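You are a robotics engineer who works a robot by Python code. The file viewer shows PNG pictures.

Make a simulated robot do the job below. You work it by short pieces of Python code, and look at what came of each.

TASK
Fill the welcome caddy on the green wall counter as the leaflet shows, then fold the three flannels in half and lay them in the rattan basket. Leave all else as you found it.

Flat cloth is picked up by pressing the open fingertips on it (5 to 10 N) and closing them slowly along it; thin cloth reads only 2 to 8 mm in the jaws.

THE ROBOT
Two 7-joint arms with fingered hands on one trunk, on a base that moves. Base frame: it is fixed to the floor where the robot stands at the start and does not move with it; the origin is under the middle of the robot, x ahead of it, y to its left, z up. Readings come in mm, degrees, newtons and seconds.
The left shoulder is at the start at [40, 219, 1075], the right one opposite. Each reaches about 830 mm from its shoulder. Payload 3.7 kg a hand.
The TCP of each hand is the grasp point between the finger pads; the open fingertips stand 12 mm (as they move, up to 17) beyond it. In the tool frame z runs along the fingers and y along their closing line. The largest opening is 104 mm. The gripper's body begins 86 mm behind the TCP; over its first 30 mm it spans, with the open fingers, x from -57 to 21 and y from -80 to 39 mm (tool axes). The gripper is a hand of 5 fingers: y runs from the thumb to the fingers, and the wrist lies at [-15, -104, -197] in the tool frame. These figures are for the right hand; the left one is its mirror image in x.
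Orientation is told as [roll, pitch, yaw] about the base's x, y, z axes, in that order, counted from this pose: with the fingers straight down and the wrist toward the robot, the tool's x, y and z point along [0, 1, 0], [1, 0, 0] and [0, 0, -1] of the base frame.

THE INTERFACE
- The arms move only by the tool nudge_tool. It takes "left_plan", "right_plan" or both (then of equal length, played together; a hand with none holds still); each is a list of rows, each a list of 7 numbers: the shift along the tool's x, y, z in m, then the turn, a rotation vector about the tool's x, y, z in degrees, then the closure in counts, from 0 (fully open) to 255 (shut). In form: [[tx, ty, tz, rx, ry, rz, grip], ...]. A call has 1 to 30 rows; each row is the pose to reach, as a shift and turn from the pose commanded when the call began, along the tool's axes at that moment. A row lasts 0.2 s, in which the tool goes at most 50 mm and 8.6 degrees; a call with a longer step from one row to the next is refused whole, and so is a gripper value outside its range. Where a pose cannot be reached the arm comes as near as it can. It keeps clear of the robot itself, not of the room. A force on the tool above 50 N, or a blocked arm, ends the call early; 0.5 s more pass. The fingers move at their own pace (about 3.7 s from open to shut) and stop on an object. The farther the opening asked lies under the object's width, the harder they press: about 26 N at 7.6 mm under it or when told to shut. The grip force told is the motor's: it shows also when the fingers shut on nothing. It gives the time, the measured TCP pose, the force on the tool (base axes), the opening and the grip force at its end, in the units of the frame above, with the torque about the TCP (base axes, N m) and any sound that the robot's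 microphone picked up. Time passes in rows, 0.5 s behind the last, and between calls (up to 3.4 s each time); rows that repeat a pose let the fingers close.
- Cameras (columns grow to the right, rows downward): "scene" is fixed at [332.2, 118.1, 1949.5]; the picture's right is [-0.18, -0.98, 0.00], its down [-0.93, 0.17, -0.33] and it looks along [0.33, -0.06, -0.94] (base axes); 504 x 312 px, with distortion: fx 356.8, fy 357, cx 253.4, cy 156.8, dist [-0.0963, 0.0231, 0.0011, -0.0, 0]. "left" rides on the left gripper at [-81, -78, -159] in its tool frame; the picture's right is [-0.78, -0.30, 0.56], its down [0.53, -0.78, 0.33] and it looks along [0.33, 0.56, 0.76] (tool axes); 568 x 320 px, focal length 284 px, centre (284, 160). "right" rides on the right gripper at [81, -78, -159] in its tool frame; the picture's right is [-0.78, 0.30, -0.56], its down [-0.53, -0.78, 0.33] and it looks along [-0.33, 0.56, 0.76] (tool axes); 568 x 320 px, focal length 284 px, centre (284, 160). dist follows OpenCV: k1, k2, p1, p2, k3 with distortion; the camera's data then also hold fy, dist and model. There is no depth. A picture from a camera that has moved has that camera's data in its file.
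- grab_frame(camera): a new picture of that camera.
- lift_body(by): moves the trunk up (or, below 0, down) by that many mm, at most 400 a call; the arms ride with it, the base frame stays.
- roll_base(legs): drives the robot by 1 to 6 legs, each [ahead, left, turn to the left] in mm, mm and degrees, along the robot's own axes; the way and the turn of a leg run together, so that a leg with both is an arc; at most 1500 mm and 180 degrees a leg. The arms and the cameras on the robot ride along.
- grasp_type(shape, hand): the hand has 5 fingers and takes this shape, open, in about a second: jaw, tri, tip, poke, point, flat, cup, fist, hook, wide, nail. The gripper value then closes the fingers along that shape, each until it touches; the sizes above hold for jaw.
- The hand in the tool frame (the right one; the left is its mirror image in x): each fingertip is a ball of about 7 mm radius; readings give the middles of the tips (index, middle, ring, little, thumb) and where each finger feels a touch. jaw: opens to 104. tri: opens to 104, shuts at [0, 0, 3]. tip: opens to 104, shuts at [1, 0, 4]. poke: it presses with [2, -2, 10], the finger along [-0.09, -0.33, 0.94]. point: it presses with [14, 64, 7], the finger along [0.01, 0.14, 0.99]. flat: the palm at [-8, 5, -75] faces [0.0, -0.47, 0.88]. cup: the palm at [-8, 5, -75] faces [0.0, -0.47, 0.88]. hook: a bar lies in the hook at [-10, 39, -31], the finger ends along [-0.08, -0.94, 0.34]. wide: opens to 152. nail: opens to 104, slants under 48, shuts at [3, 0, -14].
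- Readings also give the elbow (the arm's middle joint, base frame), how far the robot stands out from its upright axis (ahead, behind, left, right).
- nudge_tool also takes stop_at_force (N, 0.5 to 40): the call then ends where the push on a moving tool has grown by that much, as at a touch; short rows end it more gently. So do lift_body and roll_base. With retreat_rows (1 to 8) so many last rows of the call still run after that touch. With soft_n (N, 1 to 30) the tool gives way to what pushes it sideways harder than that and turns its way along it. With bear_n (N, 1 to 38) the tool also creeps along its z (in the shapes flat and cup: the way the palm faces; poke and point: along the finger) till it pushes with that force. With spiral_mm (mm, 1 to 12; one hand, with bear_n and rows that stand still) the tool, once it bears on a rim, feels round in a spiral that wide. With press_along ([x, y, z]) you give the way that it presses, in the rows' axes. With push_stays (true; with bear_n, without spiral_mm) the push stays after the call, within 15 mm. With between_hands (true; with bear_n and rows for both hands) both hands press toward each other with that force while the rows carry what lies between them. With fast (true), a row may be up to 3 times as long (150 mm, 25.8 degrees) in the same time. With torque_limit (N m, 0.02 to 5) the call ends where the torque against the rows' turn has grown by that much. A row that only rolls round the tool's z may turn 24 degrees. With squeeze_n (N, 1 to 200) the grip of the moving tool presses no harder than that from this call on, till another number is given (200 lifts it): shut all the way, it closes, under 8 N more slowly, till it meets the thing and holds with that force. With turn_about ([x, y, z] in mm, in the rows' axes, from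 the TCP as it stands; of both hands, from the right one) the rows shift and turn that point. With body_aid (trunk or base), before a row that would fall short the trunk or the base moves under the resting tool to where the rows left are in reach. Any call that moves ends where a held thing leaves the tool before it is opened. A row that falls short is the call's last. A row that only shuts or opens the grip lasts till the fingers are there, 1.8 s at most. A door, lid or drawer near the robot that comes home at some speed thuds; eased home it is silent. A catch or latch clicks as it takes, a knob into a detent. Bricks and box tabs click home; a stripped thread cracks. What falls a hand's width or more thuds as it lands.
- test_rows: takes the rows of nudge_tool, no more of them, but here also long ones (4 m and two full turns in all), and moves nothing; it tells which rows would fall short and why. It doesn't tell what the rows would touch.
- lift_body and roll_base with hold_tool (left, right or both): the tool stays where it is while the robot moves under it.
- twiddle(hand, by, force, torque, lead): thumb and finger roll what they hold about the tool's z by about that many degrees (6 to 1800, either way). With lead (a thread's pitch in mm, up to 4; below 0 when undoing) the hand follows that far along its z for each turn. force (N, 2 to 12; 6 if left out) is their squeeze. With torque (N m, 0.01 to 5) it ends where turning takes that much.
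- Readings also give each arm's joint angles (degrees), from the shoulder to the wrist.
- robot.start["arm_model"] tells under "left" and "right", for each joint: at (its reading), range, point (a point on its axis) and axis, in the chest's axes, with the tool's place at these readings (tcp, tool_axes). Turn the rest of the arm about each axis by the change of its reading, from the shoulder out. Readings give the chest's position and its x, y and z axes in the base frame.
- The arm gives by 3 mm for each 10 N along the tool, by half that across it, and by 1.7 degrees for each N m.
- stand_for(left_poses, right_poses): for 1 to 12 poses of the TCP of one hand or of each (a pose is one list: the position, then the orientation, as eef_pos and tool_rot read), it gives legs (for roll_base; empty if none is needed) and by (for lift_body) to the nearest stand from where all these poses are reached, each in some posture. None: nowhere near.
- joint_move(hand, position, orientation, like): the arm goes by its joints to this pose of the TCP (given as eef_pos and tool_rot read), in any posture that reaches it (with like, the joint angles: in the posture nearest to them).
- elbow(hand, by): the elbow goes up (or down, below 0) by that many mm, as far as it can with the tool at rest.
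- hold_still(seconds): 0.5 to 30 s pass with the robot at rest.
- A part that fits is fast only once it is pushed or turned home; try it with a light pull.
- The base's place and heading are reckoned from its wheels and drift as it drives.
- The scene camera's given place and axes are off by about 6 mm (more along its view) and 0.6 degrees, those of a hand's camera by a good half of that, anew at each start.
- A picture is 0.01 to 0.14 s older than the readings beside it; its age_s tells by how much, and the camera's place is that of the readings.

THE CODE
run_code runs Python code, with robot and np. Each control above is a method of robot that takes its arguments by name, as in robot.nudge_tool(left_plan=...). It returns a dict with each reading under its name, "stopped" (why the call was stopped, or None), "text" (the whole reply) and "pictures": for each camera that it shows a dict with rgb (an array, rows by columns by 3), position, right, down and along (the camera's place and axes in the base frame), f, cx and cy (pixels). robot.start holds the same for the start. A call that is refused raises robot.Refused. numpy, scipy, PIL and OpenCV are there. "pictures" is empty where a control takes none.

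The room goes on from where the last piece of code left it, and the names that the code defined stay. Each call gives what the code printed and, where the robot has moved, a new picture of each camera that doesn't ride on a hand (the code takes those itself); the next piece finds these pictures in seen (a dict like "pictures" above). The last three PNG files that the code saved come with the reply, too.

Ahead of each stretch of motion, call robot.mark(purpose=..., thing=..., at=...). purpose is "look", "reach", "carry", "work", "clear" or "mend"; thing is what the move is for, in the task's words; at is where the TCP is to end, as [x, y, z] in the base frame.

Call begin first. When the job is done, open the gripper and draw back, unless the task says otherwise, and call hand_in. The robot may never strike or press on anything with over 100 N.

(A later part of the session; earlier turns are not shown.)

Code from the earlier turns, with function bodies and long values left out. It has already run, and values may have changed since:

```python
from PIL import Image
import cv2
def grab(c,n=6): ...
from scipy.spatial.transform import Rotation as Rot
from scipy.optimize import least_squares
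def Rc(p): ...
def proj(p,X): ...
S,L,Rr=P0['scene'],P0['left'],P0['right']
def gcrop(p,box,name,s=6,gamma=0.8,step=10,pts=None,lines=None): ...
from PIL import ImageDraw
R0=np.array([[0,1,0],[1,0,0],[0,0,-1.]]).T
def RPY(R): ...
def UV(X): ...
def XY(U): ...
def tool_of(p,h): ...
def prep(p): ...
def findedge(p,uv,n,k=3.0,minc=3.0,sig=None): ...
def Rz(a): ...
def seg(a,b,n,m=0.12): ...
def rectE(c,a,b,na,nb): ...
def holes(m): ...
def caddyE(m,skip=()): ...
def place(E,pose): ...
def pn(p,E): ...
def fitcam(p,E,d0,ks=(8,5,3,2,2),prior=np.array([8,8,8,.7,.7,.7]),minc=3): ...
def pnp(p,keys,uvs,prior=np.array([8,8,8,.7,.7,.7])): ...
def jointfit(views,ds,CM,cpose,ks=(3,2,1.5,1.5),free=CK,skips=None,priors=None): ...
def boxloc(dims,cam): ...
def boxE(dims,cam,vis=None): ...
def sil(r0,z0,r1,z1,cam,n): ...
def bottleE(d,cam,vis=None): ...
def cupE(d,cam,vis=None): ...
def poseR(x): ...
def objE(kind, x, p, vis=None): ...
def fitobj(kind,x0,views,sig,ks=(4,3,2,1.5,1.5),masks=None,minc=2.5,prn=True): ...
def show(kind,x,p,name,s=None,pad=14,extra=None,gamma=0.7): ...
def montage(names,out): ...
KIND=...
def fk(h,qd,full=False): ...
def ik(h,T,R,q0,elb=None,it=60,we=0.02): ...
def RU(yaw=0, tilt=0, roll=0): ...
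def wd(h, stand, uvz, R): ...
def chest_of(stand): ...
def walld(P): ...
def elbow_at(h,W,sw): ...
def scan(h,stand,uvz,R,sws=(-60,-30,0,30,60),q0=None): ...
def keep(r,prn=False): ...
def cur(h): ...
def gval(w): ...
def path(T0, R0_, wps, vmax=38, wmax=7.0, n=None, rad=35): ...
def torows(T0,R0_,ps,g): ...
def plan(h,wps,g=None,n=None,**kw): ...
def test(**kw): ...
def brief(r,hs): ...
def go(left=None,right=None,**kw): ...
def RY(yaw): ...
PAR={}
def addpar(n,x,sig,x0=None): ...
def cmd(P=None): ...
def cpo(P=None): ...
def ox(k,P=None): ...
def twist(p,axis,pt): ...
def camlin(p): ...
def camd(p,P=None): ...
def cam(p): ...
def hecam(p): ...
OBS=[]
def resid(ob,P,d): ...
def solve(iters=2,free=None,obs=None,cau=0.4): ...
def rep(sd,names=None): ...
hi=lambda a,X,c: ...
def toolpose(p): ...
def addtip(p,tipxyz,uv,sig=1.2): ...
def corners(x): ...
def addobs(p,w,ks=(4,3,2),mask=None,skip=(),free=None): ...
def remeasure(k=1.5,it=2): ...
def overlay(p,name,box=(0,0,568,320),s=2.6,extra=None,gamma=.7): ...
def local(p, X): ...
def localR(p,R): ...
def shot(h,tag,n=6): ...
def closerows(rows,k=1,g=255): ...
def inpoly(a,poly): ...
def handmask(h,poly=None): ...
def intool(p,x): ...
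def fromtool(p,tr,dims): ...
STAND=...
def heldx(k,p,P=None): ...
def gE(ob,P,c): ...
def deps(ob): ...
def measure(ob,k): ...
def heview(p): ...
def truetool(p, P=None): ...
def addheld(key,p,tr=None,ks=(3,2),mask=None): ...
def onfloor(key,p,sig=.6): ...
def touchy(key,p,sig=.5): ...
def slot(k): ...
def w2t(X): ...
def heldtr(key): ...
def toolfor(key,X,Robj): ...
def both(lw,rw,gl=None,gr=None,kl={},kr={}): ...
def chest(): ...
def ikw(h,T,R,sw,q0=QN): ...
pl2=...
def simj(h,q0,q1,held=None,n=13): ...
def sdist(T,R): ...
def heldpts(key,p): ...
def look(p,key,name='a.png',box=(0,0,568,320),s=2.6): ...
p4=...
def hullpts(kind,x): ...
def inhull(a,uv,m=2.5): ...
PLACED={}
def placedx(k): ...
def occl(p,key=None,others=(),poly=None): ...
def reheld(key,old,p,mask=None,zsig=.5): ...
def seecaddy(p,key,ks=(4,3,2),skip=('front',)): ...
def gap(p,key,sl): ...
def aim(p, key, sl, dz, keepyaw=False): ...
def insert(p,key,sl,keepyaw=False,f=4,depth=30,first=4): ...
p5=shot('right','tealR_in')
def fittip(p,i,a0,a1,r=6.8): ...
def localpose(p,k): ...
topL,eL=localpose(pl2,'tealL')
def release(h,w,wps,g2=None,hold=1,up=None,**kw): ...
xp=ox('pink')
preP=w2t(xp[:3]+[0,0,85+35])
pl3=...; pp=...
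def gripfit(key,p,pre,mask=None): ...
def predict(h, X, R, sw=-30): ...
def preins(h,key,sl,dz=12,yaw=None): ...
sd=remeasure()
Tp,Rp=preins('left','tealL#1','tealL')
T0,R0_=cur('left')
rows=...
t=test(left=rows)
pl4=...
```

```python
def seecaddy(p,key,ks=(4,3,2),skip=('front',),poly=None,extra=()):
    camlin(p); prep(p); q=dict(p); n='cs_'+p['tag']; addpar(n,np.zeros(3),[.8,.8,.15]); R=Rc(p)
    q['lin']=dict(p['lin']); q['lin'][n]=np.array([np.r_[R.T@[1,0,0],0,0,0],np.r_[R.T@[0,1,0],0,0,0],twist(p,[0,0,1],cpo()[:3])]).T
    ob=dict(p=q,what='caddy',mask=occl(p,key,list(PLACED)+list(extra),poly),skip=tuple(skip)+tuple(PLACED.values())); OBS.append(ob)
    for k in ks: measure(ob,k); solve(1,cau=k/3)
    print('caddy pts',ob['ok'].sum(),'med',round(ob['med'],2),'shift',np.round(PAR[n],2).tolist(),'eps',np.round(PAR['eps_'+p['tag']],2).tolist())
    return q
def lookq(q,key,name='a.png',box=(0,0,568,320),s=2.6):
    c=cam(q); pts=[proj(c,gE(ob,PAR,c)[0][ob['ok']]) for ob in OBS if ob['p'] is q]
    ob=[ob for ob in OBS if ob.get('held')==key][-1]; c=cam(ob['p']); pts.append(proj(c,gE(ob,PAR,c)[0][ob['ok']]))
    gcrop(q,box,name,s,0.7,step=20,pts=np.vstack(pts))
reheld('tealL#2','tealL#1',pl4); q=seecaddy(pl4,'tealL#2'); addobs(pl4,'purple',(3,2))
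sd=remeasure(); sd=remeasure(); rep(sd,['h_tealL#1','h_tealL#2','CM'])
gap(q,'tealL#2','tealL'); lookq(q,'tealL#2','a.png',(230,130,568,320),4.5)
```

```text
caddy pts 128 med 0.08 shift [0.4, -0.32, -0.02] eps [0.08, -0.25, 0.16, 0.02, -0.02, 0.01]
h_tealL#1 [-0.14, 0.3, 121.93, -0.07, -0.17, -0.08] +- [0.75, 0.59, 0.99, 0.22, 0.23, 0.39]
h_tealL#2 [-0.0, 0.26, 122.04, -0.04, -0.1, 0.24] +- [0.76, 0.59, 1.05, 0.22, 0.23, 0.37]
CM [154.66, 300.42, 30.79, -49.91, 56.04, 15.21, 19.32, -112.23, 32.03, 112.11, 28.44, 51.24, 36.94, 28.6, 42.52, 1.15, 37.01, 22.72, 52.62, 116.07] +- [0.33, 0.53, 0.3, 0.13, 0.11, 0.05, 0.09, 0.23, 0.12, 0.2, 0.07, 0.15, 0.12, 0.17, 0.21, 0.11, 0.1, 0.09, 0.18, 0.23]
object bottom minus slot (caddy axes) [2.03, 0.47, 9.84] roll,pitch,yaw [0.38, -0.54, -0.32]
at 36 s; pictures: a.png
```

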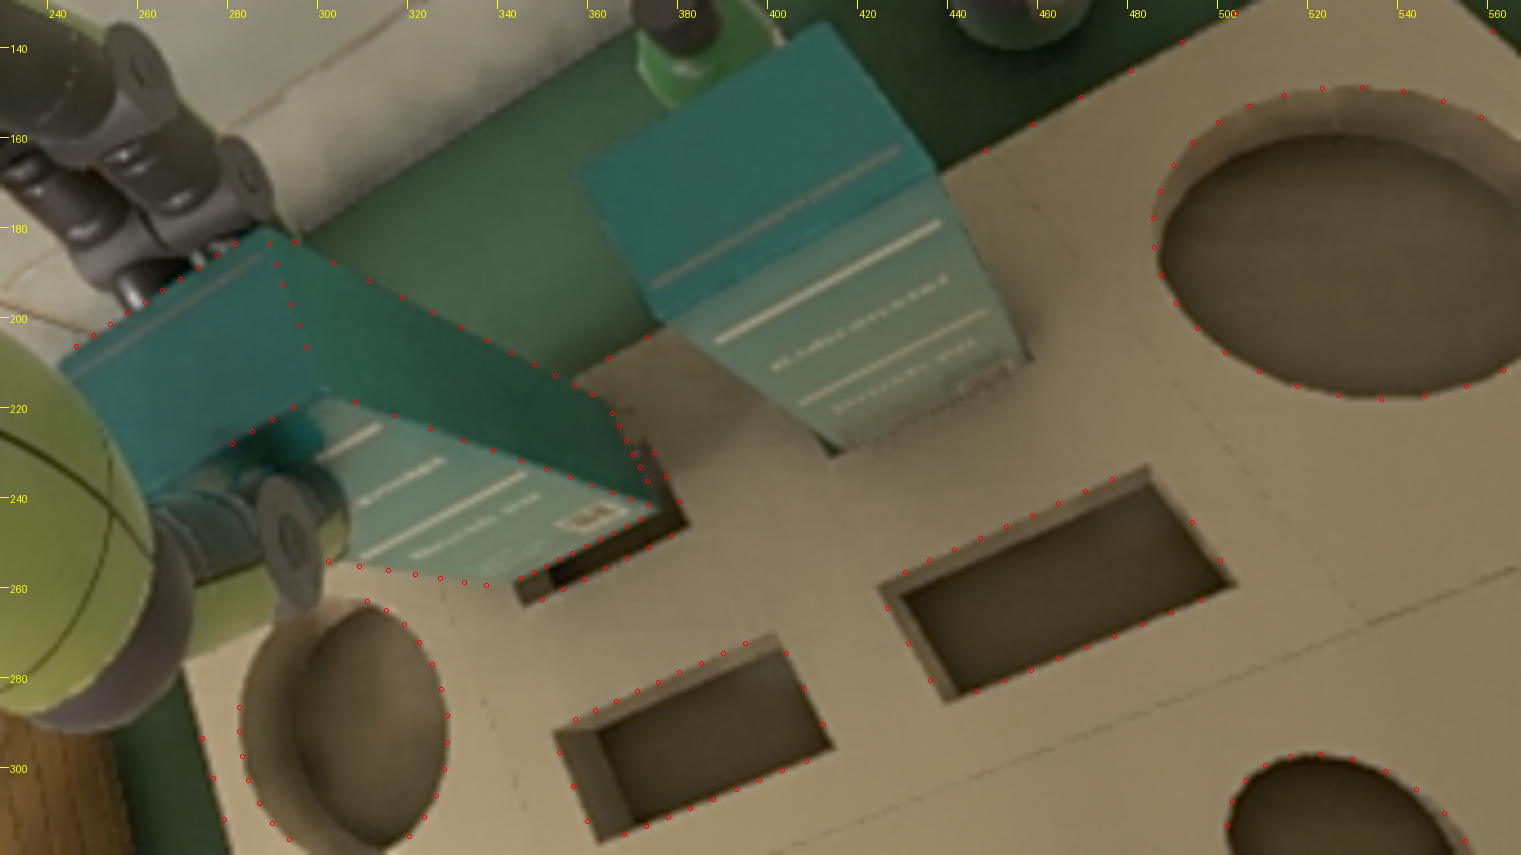

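```python
def imshift(a,b,box):
    A=np.asarray(a['rgb'],np.float32).mean(2)[box[1]:box[3],box[0]:box[2]]; B_=np.asarray(b['rgb'],np.float32).mean(2)[box[1]:box[3],box[0]:box[2]]
    w=np.eye(2,3,dtype=np.float32); cv2.findTransformECC(A,B_,w,cv2.MOTION_TRANSLATION,(3,50,1e-5),None,3); return np.round(w[:,2],2).tolist()
pn_=grab('left',6); T,R=tool_of(pn_,'left'); T2,R2=tool_of(pl4,'left'); print(T,RPY(R),T2,RPY(R2)); print(imshift(pl4,pn_,(420,150,560,300)),imshift(pl4,pn_,(300,190,372,250)))
```

```text
[ 695.4 -220.8 1022.3] [ 0.2  0.2 -9.5] [ 695.4 -220.8 1022.3] [ 0.2  0.2 -9.5]
[0.0, 0.0] [0.0, -0.0]
at 36 s; pictures: none, as the robot has not moved
```

```python
d=insert(q,'tealL#2','tealL')
pl5=shot('left','tealL_in'); look(pl5,'tealL#2','a.png',(230,130,568,320),4.5)
```

```text
t 38.1 stopped stopped in row 9 (left hand): the force on the tool changed by as much as was asked; the commanded pose now lies on the row's line, as far along as the tool got base [156.2, 98.5, -23.8] chest [158.0, 95.9, 1144.3]
left [694.8, -221.1, 988.1] UV [ 721.2 -107.2  988.1] [-0.2, 0.8, -9.5] F [0.2, 0.2, 1.4] M [0.0, 0.01, 0.0] w 20.8 gf 15.4
   q [94.6, -7.3, -88.8, 52.1, 58.4, -83.0, 75.2] elbowUV [ 518.9  187.6 1170. ] tips [[-9.1, 17.0, 3.8], [8.7, 17.6, 2.7], [24.5, -4.3, -66.5], [37.3, -5.4, -71.0], [0.4, -18.1, 3.0]]
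  | left_touch: [[-9.3, 12.7, 4.4], [8.5, 12.2, 3.3], -, -, [-0.5, -13.6, 3.1]] | left joints allow a turn about the tool's z of: [90.0, -20.0] | stopped in row 9 (left hand): the force on the tool changed by as much as was asked; the commanded pose now lies on the row's line, as far along as the tool got
sunk by 24.1
at 38 s; pictures: scene, a.png
```

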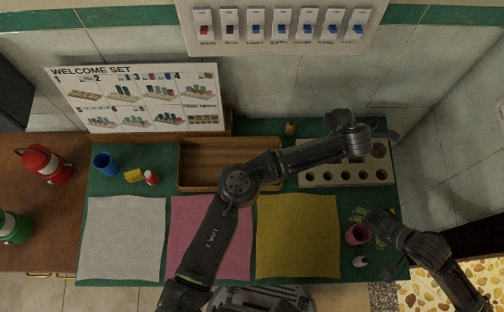

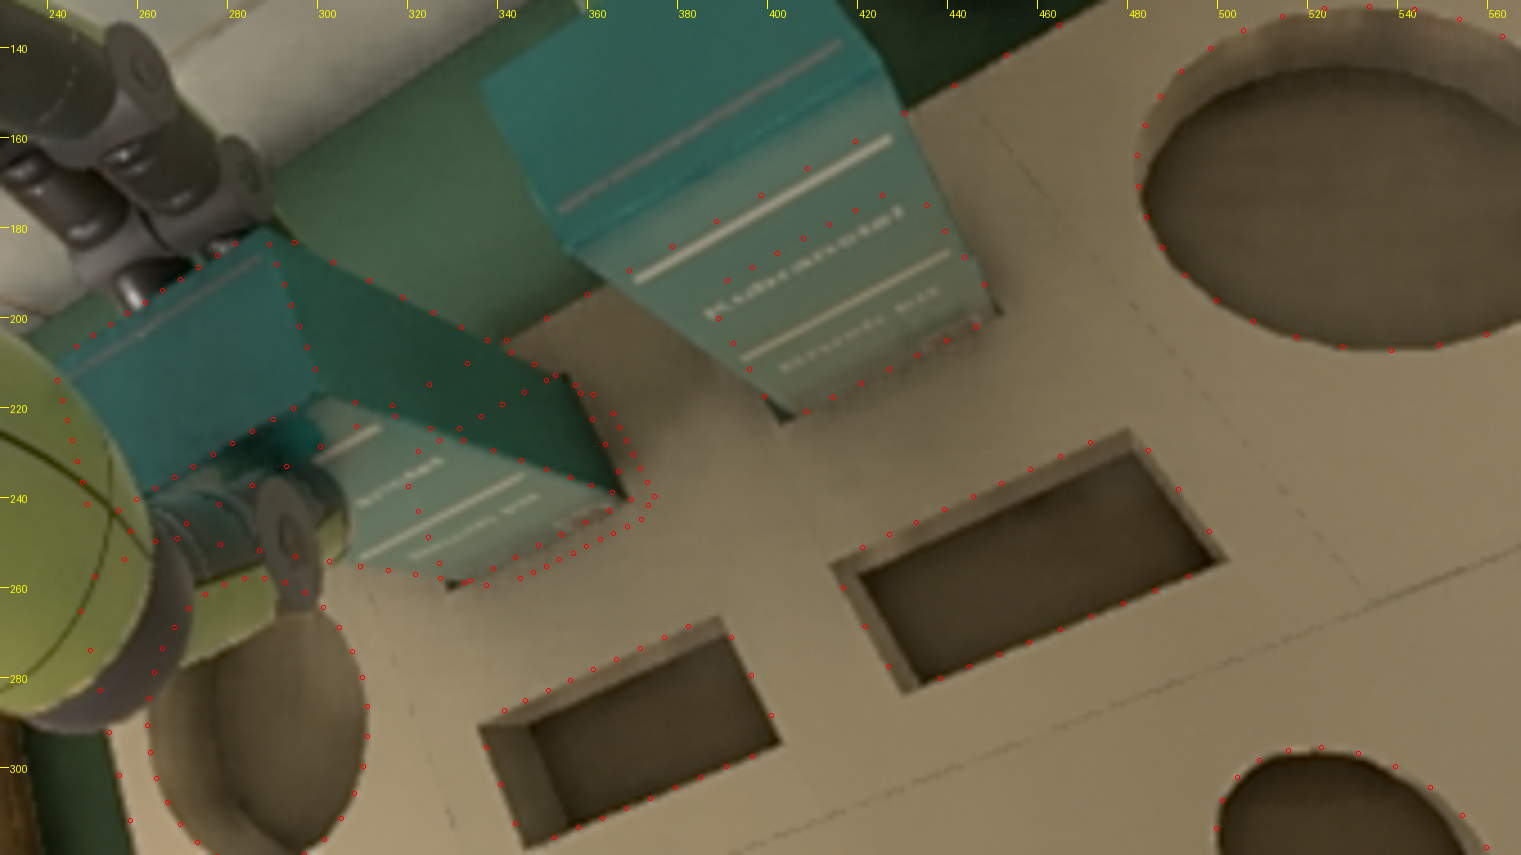

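```python
FLOOR=24.3
T0,R0_=cur('left'); xb=ox('blue'); preB=w2t(xb[:3]+[0,0,85+37])
rows=release('left',42,[(T0+[0,0,50],R0_),(T0+XY([-35,110,62]),RU(0)),(preB+XY([-5,-70,30]),RU(10)),(preB,RU(12))],g2=gval(82),up=25,vmax=42)
t=test(left=rows)
if 'fall short' not in t['text']:
    robot.mark(purpose='clear',thing='teal box (left); the hand goes on to wait over the blue cup',at=preB.tolist())
    go(left=rows); PLACED['tealL']='tealL'
    pb=shot('left','blue_pre'); c=cam(pb); gcrop(pb,(0,0,568,320),'b.png',2.6,0.7,step=20,pts=np.vstack([proj(c,objE(KIND[k],ox(k),c)[0]) for k in('blue','soapL','red')]))
    top,e=localpose(pp,'pink'); G=top-[0,0,17]; T0,RG=cur('right')
    robot.mark(purpose='reach',thing='pink cup',at=G.tolist())
    RG=RU(35)
    rows=plan('right',[(np.r_[G[:2],T0[2]-20],RG),(G,RG)],g=gval(76),vmax=16,rad=10)
    go(right=closerows(rows,2),squeeze_n=12)
    pp2=shot('right','pink_grip'); c=cam(pp2); gcrop(pp2,(150,100,420,320),'a.png',4.5,0.7,pts=proj(c,objE('cup',ox('pink'),c)[0]))
```

```text
every row is in reach
left fingertips at the last pose, as now bent (base frame): [[780.0, 486.0, 977.0], [779.0, 503.0, 978.0], [757.0, 519.0, 1047.0], [755.0, 531.0, 1052.0], [745.0, 493.0, 979.0]]
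t 44.1 stopped None base [156.2, 98.5, -23.8] chest [157.8, 99.6, 1142.7]
left [761.9, 494.1, 982.1] UV [673.1 609.6 982.1] [0.0, 0.3, 2.7] F [0.1, 0.1, 0.1] M [-0.01, 0.02, -0.01] w 83.2 gf 0.0
   q [92.3, 99.9, -84.9, 96.5, 75.1, -63.8, 25.8] elbowUV [ 279.5  638.8 1144. ] tips [[-9.6, 48.4, 3.4], [9.0, 49.1, 3.6], [25.0, -7.4, -55.9], [35.7, -9.7, -62.2], [0.1, -48.6, 2.8]]
  | left joints allow a turn about the tool's z of: [110.0, -150.0]
pink top [ 411.3 -219.1  945.4] UV [ 441.  -150.6  945.4] rpy [ 0.  -0.2 -0.4] reading-camera offset [-0.4 -0.2 -0.1]
t 48.3 stopped None base [156.2, 98.5, -23.8] chest [157.8, 99.5, 1142.7]
right [412.0, -219.6, 927.8] UV [ 441.8 -150.9  927.8] [0.0, -0.1, 25.9] F [0.0, -0.2, 0.2] M [-0.01, -0.01, -0.01] w 48.0 gf 12.2
   q [31.1, 61.4, -25.9, 134.7, 73.9, -75.7, 6.0] elbowUV [ 147.1 -389.7 1015.9] tips [[9.0, 29.9, 4.3], [-8.5, 31.0, 3.6], [-25.1, -5.9, -64.6], [-37.0, -6.3, -69.9], [-0.2, -34.0, 3.0]]
  | right_touch: [[7.1, 25.7, 4.3], [-8.0, 26.5, 4.5], -, -, [-0.9, -29.4, 2.7]] | right joints allow a turn about the tool's z of: [30.0, -200.0]
at 48 s; pictures: scene, b.png, a.png
```

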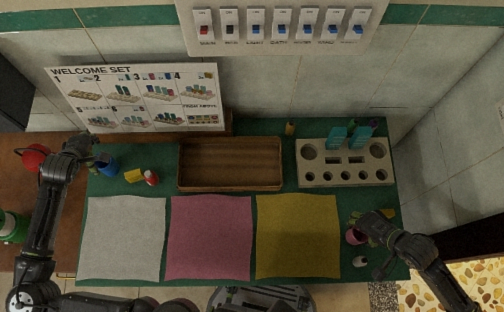

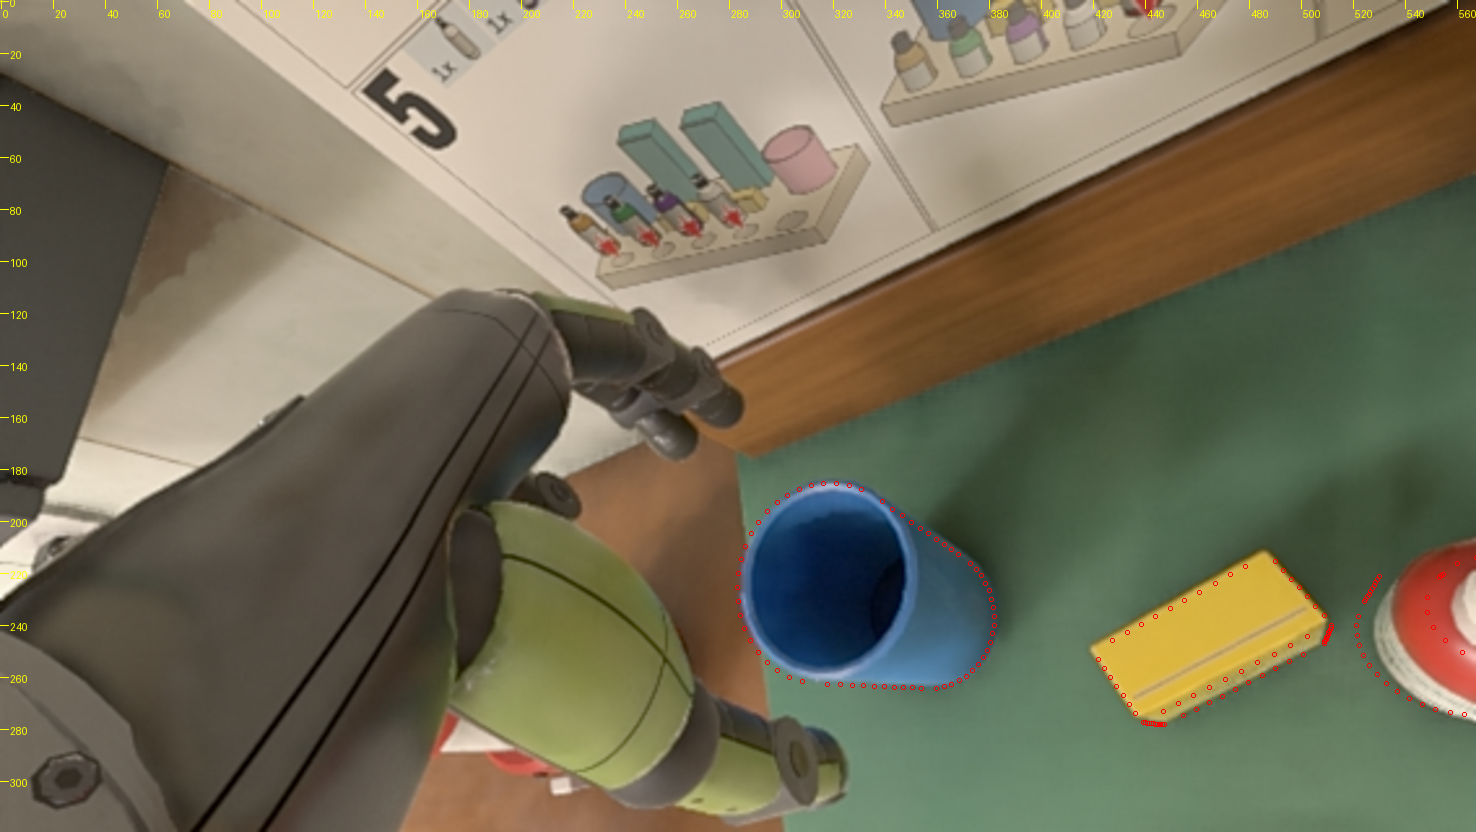

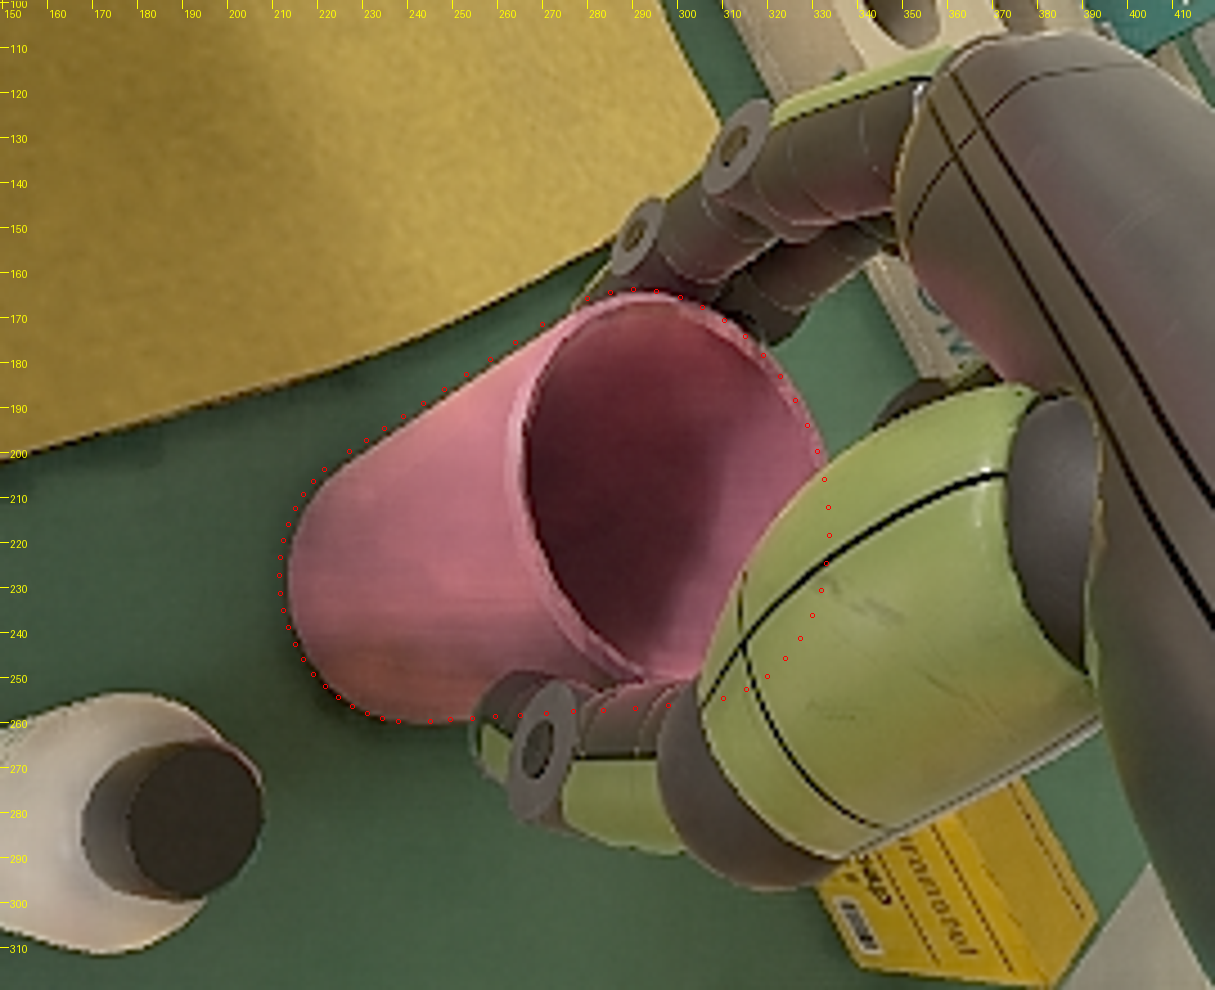

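```python
CUPTH=[(250,256),(262,245),(300,248),(306,228),(330,198),(345,178),(345,110),(400,100),(568,220),(568,320),(250,320)]
gripfit('pink#1',pp2,pp,mask=handmask('right',CUPTH))
addobs(pb,'blue',(3,2)); addobs(pb,'soapL',(4,3,2)); addobs(S,'blue',(2,)); addobs(S,'soapL',(2,)); sd=remeasure()
def yawfor(key,toolyaw):
    # object yaw that goes with a wanted tool yaw (for round things)
    Ro=RU(toolyaw)@heldtr(key)[1]; return np.degrees(np.arctan2(Ro[1,0],Ro[0,0]))
Tp,Rp=preins('right','pink#1','cupR',yaw=yawfor('pink#1',0)); print(UV(Tp),RPY(Rp))
T0,R0_=cur('right')
rows=plan('right',[(T0+XY([8,-4,55]),R0_),(XY([560,-235,1008]),RU(15)),(Tp+XY([-30,-3,22]),Rp),(Tp,Rp)])
t=test(right=rows)
if 'fall short' not in t['text']:
    robot.mark(purpose='carry',thing='pink cup to its hole in the welcome caddy',at=Tp.tolist())
    go(right=rows); pp3=shot('right','pink_ins')
    reheld('pink#2','pink#1',pp3,mask=handmask('right',CUPTH)); q=seecaddy(pp3,'pink#2')
    sd=remeasure(); sd=remeasure(); rep(sd,['h_pink#1','h_pink#2','dim_cup'])
    gap(q,'pink#2','cupR'); lookq(q,'pink#2','a.png',(0,100,380,320),4)
```

```text
pink#1 [-0.77, -1.01, 65.67, 0.05, -0.2, -0.0] n 43 med 0.12
[ 707.4 -253.8  971.2] [ 0.3 -0.2 -9.5]
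every row is in reach
right fingertips at the last pose, as now bent (base frame): [[689.0, -360.0, 967.0], [687.0, -377.0, 967.0], [647.0, -388.0, 1036.0], [645.0, -400.0, 1041.0], [624.0, -358.0, 968.0]]
t 51.0 stopped None base [156.2, 98.5, -23.8] chest [159.4, 99.4, 1142.7]
right [657.6, -364.7, 970.7] UV [ 707.4 -254.9  970.7] [0.4, 0.3, -9.7] F [-0.2, 0.6, -0.1] M [-0.09, -0.03, -0.05] w 48.0 gf 12.1
   q [66.6, 30.6, -40.6, 74.5, 50.1, -80.8, 11.7] elbowUV [ 338.1 -311.9 1046.1] tips [[9.0, 29.9, 4.3], [-8.8, 30.6, 4.6], [-25.1, -4.4, -66.0], [-37.6, -5.0, -70.1], [-0.2, -34.0, 3.0]]
  | right_touch: [[6.6, 25.8, 4.3], [-8.5, 25.8, 3.6], -, -, [0.6, -28.5, 3.3]] | right joints allow a turn about the tool's z of: [110.0, -60.0]
caddy pts 107 med 0.14 shift [0.06, 0.14, -0.0] eps [-0.08, -0.05, 0.01, 0.0, 0.0, 0.0]
h_pink#1 [-0.86, -0.96, 66.03, 0.07, -0.28, 0.0] +- [0.47, 0.42, 1.01, 0.51, 0.4, 0.0]
h_pink#2 [-1.28, -0.92, 66.17, -0.19, -0.63, -0.0] +- [0.48, 0.42, 1.08, 0.55, 0.41, 0.0]
dim_cup [26.21, 28.89, 83.61] +- [0.11, 0.11, 0.43]
object bottom minus slot (caddy axes) [0.04, -1.11, 11.24] roll,pitch,yaw [-0.34, 0.16, -26.58]
at 51 s; pictures: scene, a.png
```

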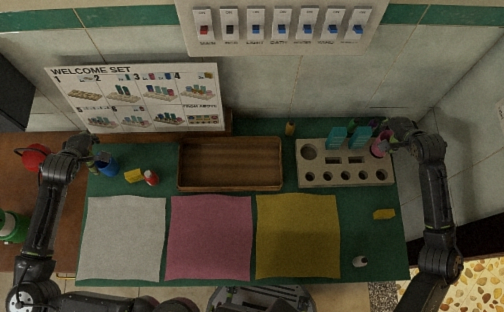

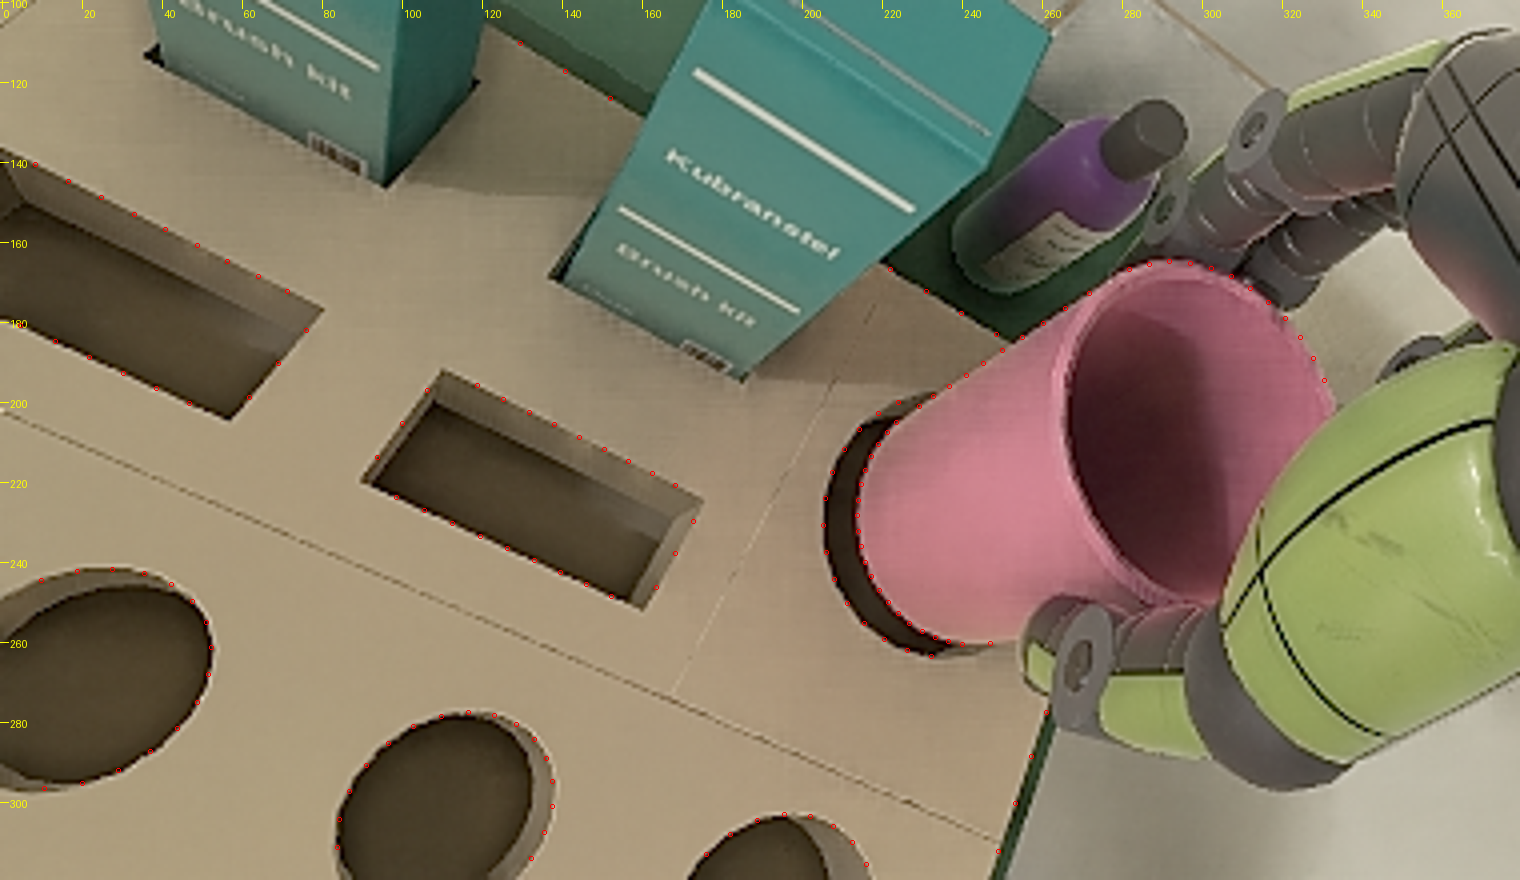

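```python
d=insert(q,'pink#2','cupR',keepyaw=True)
pp4=shot('right','pink_in'); look(pp4,'pink#2','a.png',(100,100,380,320),4)
def toolgrid(p,x,box,name,s=9):
    c=hecam(p); T,R=tool_of(p,p['hand']); ls=[]
    for y in range(-60,81,20): ls.append(proj(c,np.array([[x,y,z] for z in(-90,20)])@R.T+T))
    for z in range(-80,21,20): ls.append(proj(c,np.array([[x,y,z] for y in(-60,80)])@R.T+T))
    gcrop(p,box,name,s,0.6,lines=ls)
    im=Image.open(name); dr=ImageDraw.Draw(im)
    for y in range(-60,81,20):
        for z in range(-80,21,20):
            u,v=proj(c,np.array([x,y,z])@R.T+T)[0]; dr.text(((u+.5-box[0])*s,(v+.5-box[1])*s),f'{y},{z}',fill='cyan')
    im.save(name)
toolgrid(p4,-9,(270,100,400,215),'b.png')
s_=grab('scene',8); c=cam(S); T,R=truetool(pp4)
ls=[proj(c,np.array([[-9,y,z] for z in(-80,0)])@R.T+T) for y in(40,60)]
gcrop(s_,(355,100,445,175),'c.png',12,0.55,lines=ls)
```

```text
t 53.5 stopped stopped in row 9 (right hand): the force on the tool changed by as much as was asked; the commanded pose now lies on the row's line, as far along as the tool got base [156.2, 98.5, -23.8] chest [159.1, 99.5, 1142.7]
right [658.5, -363.6, 935.2] UV [ 708.2 -253.6  935.2] [0.3, -0.4, -9.7] F [0.1, 0.2, 1.7] M [-0.05, 0.0, -0.02] w 48.0 gf 11.9
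   q [62.3, 30.9, -40.9, 75.3, 48.3, -76.6, 12.0] elbowUV [ 329.7 -310.2 1027.2] tips [[9.0, 29.9, 4.3], [-8.8, 30.6, 4.6], [-25.1, -4.4, -66.0], [-37.6, -5.0, -70.1], [-0.2, -34.0, 3.0]]
  | right_touch: [[7.2, 26.4, 4.5], [-9.1, 25.7, 3.8], -, -, [-0.5, -28.1, 3.3]] | right joints allow a turn about the tool's z of: [110.0, -60.0] | stopped in row 9 (right hand): the force on the tool changed by as much as was asked; the commanded pose now lies on the row's line, as far along as the tool got
sunk by 24.3
at 54 s; pictures: scene, a.png, b.png, c.png
```

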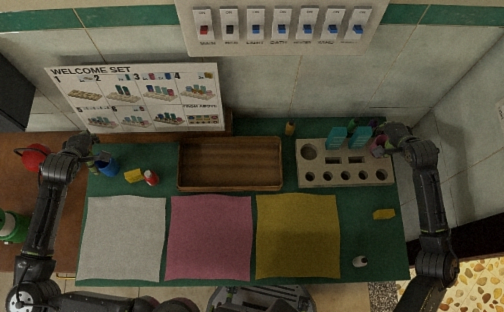

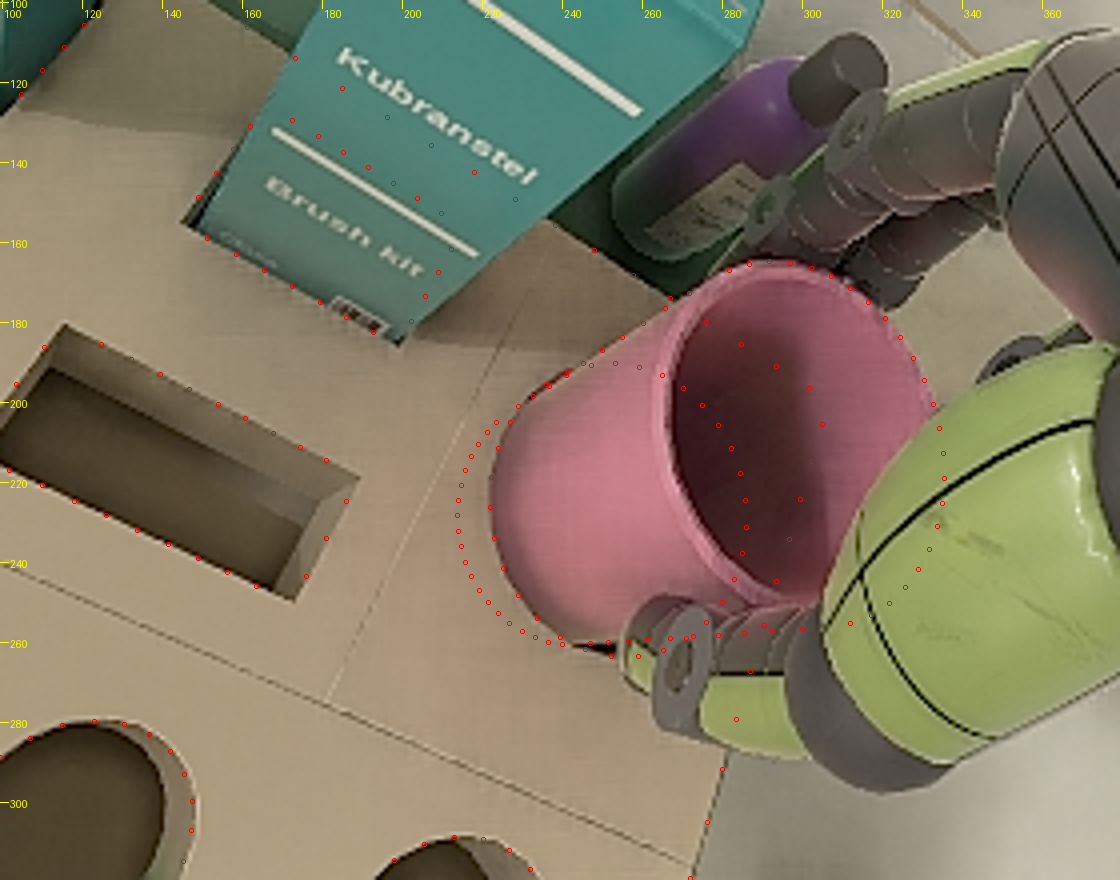

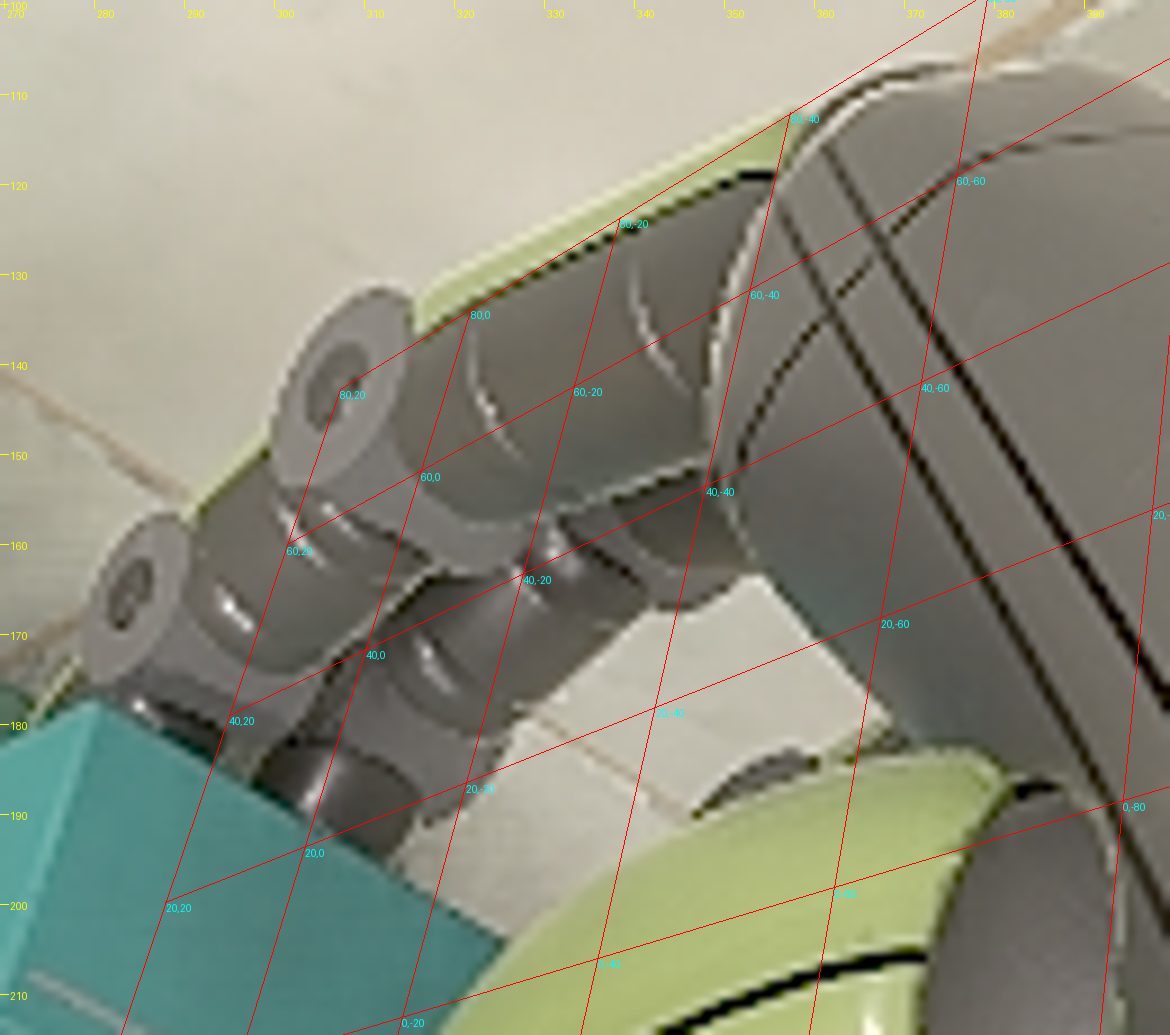

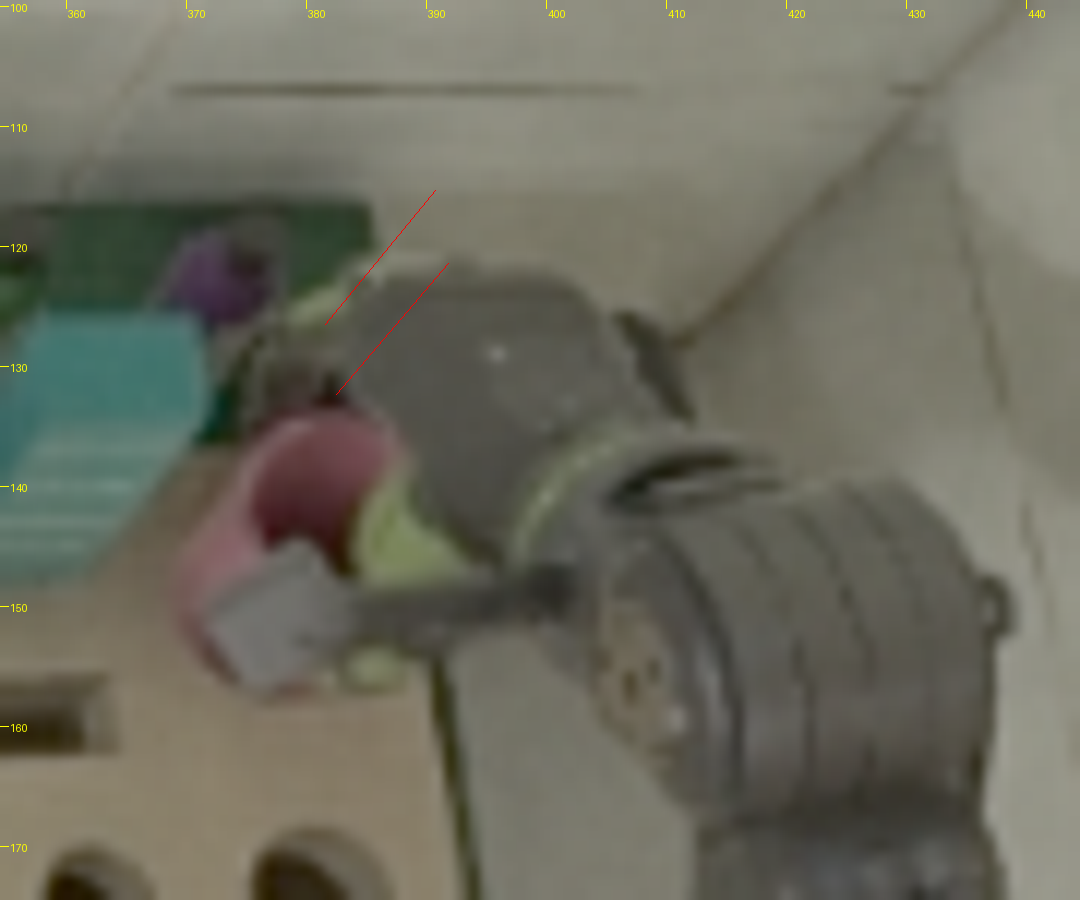

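```python
T0,R0_=cur('right'); xs=ox('soapR'); PIT=14
def Rpitch(yaw,pit): return Rz(yaw)@Rot.from_euler('y',-pit,degrees=True).as_matrix()@R0
preS,RS=predict('right',xs[:3]+[0,0,50+32],Rpitch(xs[3],PIT))
rows=release('right',70,[(T0+XY([0,0,45]),R0_),(T0+XY([-90,0,55]),None),(preS+XY([25,0,22]),RS),(preS,RS)],g2=0,up=30)
t=test(right=rows)
if 'fall short' not in t['text']:
    robot.mark(purpose='clear',thing='pink cup; the hand goes on to wait over the right soap',at=preS.tolist())
    go(right=rows); PLACED['pink']='cupR'
    top,e=localpose(pb,'blue'); G=top-[0,0,17]; T0,RG=cur('left'); RG=RU(12)
    robot.mark(purpose='reach',thing='blue cup',at=G.tolist())
    rows=plan('left',[(np.r_[G[:2],T0[2]-20],RG),(G,RG)],g=gval(76),vmax=16,rad=10)
    t=test(left=rows)
    if 'fall short' not in t['text']:
        go(left=closerows(rows,2),squeeze_n=12)
        pb2=shot('left','blue_grip'); c=cam(pb2); gcrop(pb2,(150,100,420,320),'a.png',4.5,0.7,pts=proj(c,objE('cup',ox('blue'),c)[0]))
```

```text
every row is in reach
right fingertips at the last pose, as now bent (base frame): [[484.0, -317.0, 947.0], [483.0, -335.0, 947.0], [430.0, -345.0, 1007.0], [426.0, -356.0, 1010.0], [421.0, -318.0, 932.0]]
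t 56.6 stopped None base [156.2, 98.5, -23.8] chest [157.6, 99.5, 1142.2]
right [452.7, -321.8, 943.8] UV [ 498.3 -245.3  943.8] [0.1, -14.3, -7.8] F [-0.3, 0.8, 0.1] M [-0.09, -0.03, -0.05] w 96.6 gf 0.0
   q [17.6, 71.0, -16.6, 132.7, 50.3, -59.5, 35.3] elbowUV [  96.1 -400.7 1045. ] tips [[9.7, 59.5, 2.1], [-9.5, 58.6, 3.8], [-24.4, -7.5, -55.1], [-36.7, -7.3, -62.7], [0.0, -59.5, 2.0]]
  | right joints allow a turn about the tool's z of: [60.0, -210.0]
blue top [763.7 489.2 944.1] UV [675.7 605.  944.1] rpy [-0.2  0.1 -0.4] reading-camera offset [ 0.2 -0.5 -0.2]
every row is in reach
left fingertips at the last pose, as now bent (base frame): [[812.0, 483.0, 922.0], [813.0, 501.0, 922.0], [756.0, 514.0, 982.0], [753.0, 525.0, 988.0], [715.0, 487.0, 923.0]]
t 60.8 stopped None base [156.2, 98.5, -23.8] chest [157.6, 99.5, 1142.2]
left [763.7, 489.3, 926.5] UV [675.6 605.1 926.5] [-0.1, -0.1, 2.8] F [0.1, -0.1, -0.1] M [0.0, -0.02, 0.01] w 48.0 gf 12.1
   q [87.2, 99.9, -91.0, 97.3, 72.2, -53.0, 30.5] elbowUV [ 279.5  638.8 1143.9] tips [[-8.9, 32.4, 4.2], [9.1, 31.6, 3.3], [24.5, -5.3, -63.9], [37.2, -6.2, -70.4], [1.0, -31.9, 3.2]]
  | left_touch: [[-8.2, 27.0, 3.7], [7.0, 26.5, 3.8], -, -, [-1.8, -26.7, 2.3]] | left joints allow a turn about the tool's z of: [110.0, -160.0]
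at 62 s; pictures: scene, a.png
```

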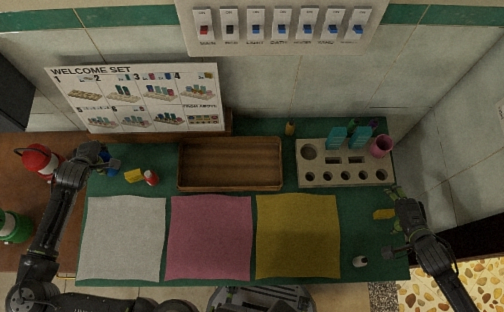

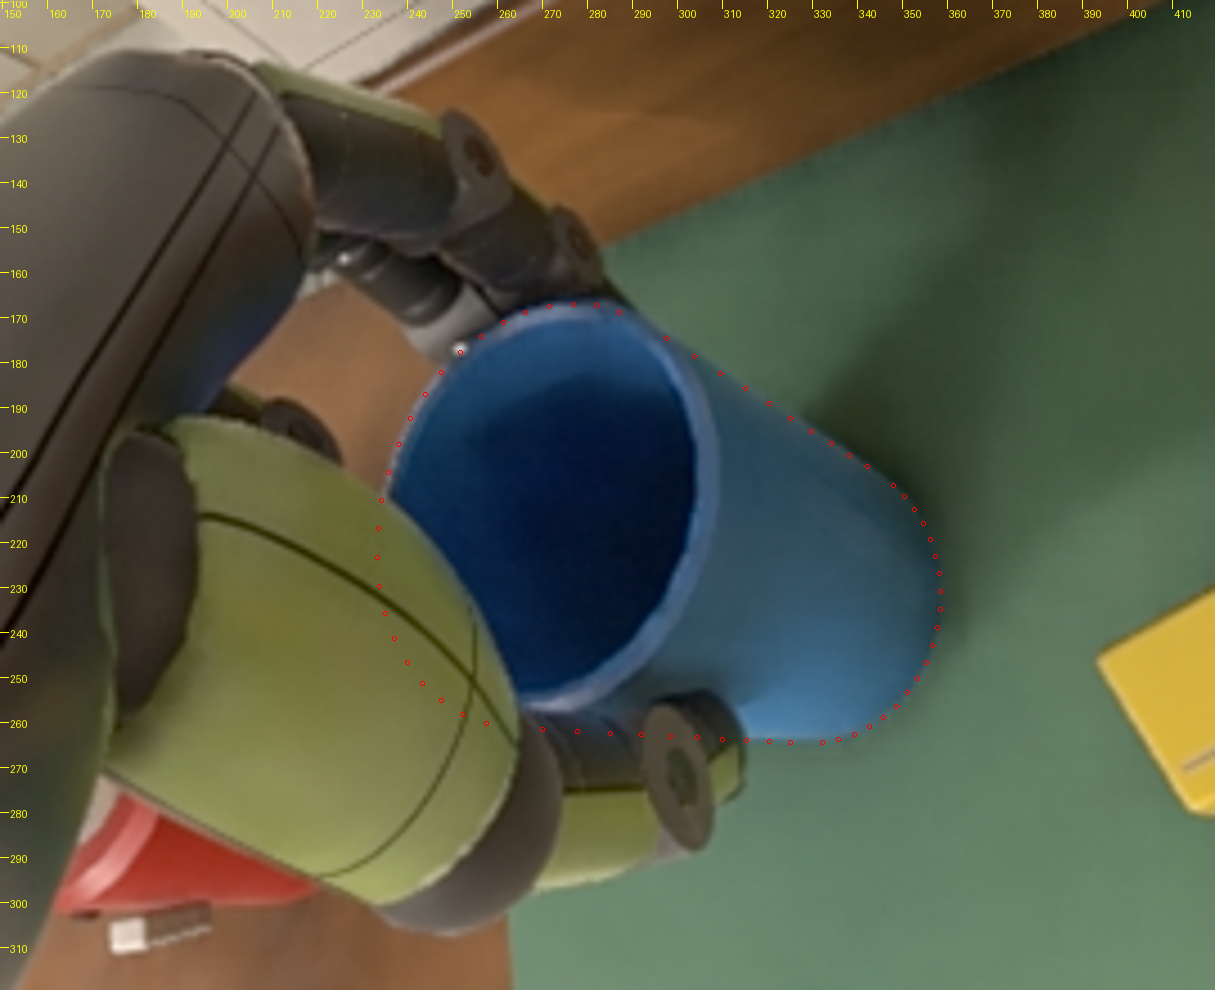

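```python
gripfit('blue#1',pb2,pb,mask=handmask('left',CUPTH))
Tp,Rp=preins('left','blue#1','cupL',yaw=yawfor('blue#1',-8)); print(UV(Tp),RPY(Rp))
T0,R0_=cur('left')
rows=plan('left',[(T0+XY([0,-5,70]),R0_),(XY([680,520,1030]),RU(8)),(XY([690,70,1025]),RU(-5)),(Tp+XY([-4,14,24]),Rp),(Tp,Rp)],vmax=42)
t=test(left=rows)
if 'fall short' not in t['text']:
    robot.mark(purpose='carry',thing='blue cup to its hole in the welcome caddy',at=Tp.tolist())
    go(left=rows); pb3=shot('left','blue_ins')
    reheld('blue#2','blue#1',pb3,mask=handmask('left',CUPTH)); q=seecaddy(pb3,'blue#2')
    sd=remeasure(); sd=remeasure(); rep(sd,['h_blue#1','h_blue#2','dim_cup'])
    gap(q,'blue#2','cupL'); lookq(q,'blue#2','a.png',(200,100,568,320),4)
```

```text
blue#1 [-0.54, 0.2, 66.59, -0.34, 0.17, 0.0] n 46 med 0.22
[702.2 -30.7 969.6] [ -0.5   0.6 -17.6]
every row is in reach
left fingertips at the last pose, as now bent (base frame): [[716.0, -161.0, 964.0], [720.0, -143.0, 964.0], [692.0, -117.0, 1033.0], [695.0, -105.0, 1039.0], [658.0, -133.0, 966.0]]
t 68.7 stopped None base [156.2, 98.5, -23.8] chest [158.1, 96.2, 1140.4]
left [688.4, -142.9, 967.9] UV [702.4 -31.  967.9] [-0.5, 0.8, -17.6] F [0.1, -0.2, -0.4] M [0.03, 0.01, 0.01] w 48.0 gf 12.3
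   q [91.3, 12.2, -86.9, 80.9, 55.8, -83.7, 76.2] elbowUV [ 549.5  290.7 1149. ] tips [[-8.9, 32.4, 4.2], [9.1, 31.6, 3.3], [24.5, -5.3, -63.9], [36.7, -5.9, -70.8], [1.0, -31.9, 3.2]]
  | left_touch: [[-7.7, 26.5, 4.2], [7.2, 26.4, 4.2], -, -, [-1.5, -26.4, 2.6]] | left joints allow a turn about the tool's z of: [110.0, -70.0]
caddy pts 111 med 0.12 shift [-0.02, 0.0, -0.0] eps [0.18, 0.11, 0.24, 0.01, -0.01, -0.0]
h_blue#1 [-0.56, 0.19, 66.58, -0.35, 0.18, 0.0] +- [0.66, 0.54, 1.08, 0.52, 0.41, 0.0]
h_blue#2 [-0.07, -0.13, 66.59, 0.16, 0.83, -0.0] +- [0.66, 0.55, 1.13, 0.55, 0.43, 0.0]
dim_cup [26.19, 28.9, 83.61] +- [0.11, 0.11, 0.4]
object bottom minus slot (caddy axes) [-0.42, 0.08, 10.26] roll,pitch,yaw [0.57, 0.68, -11.2]
at 70 s; pictures: scene, a.png
```

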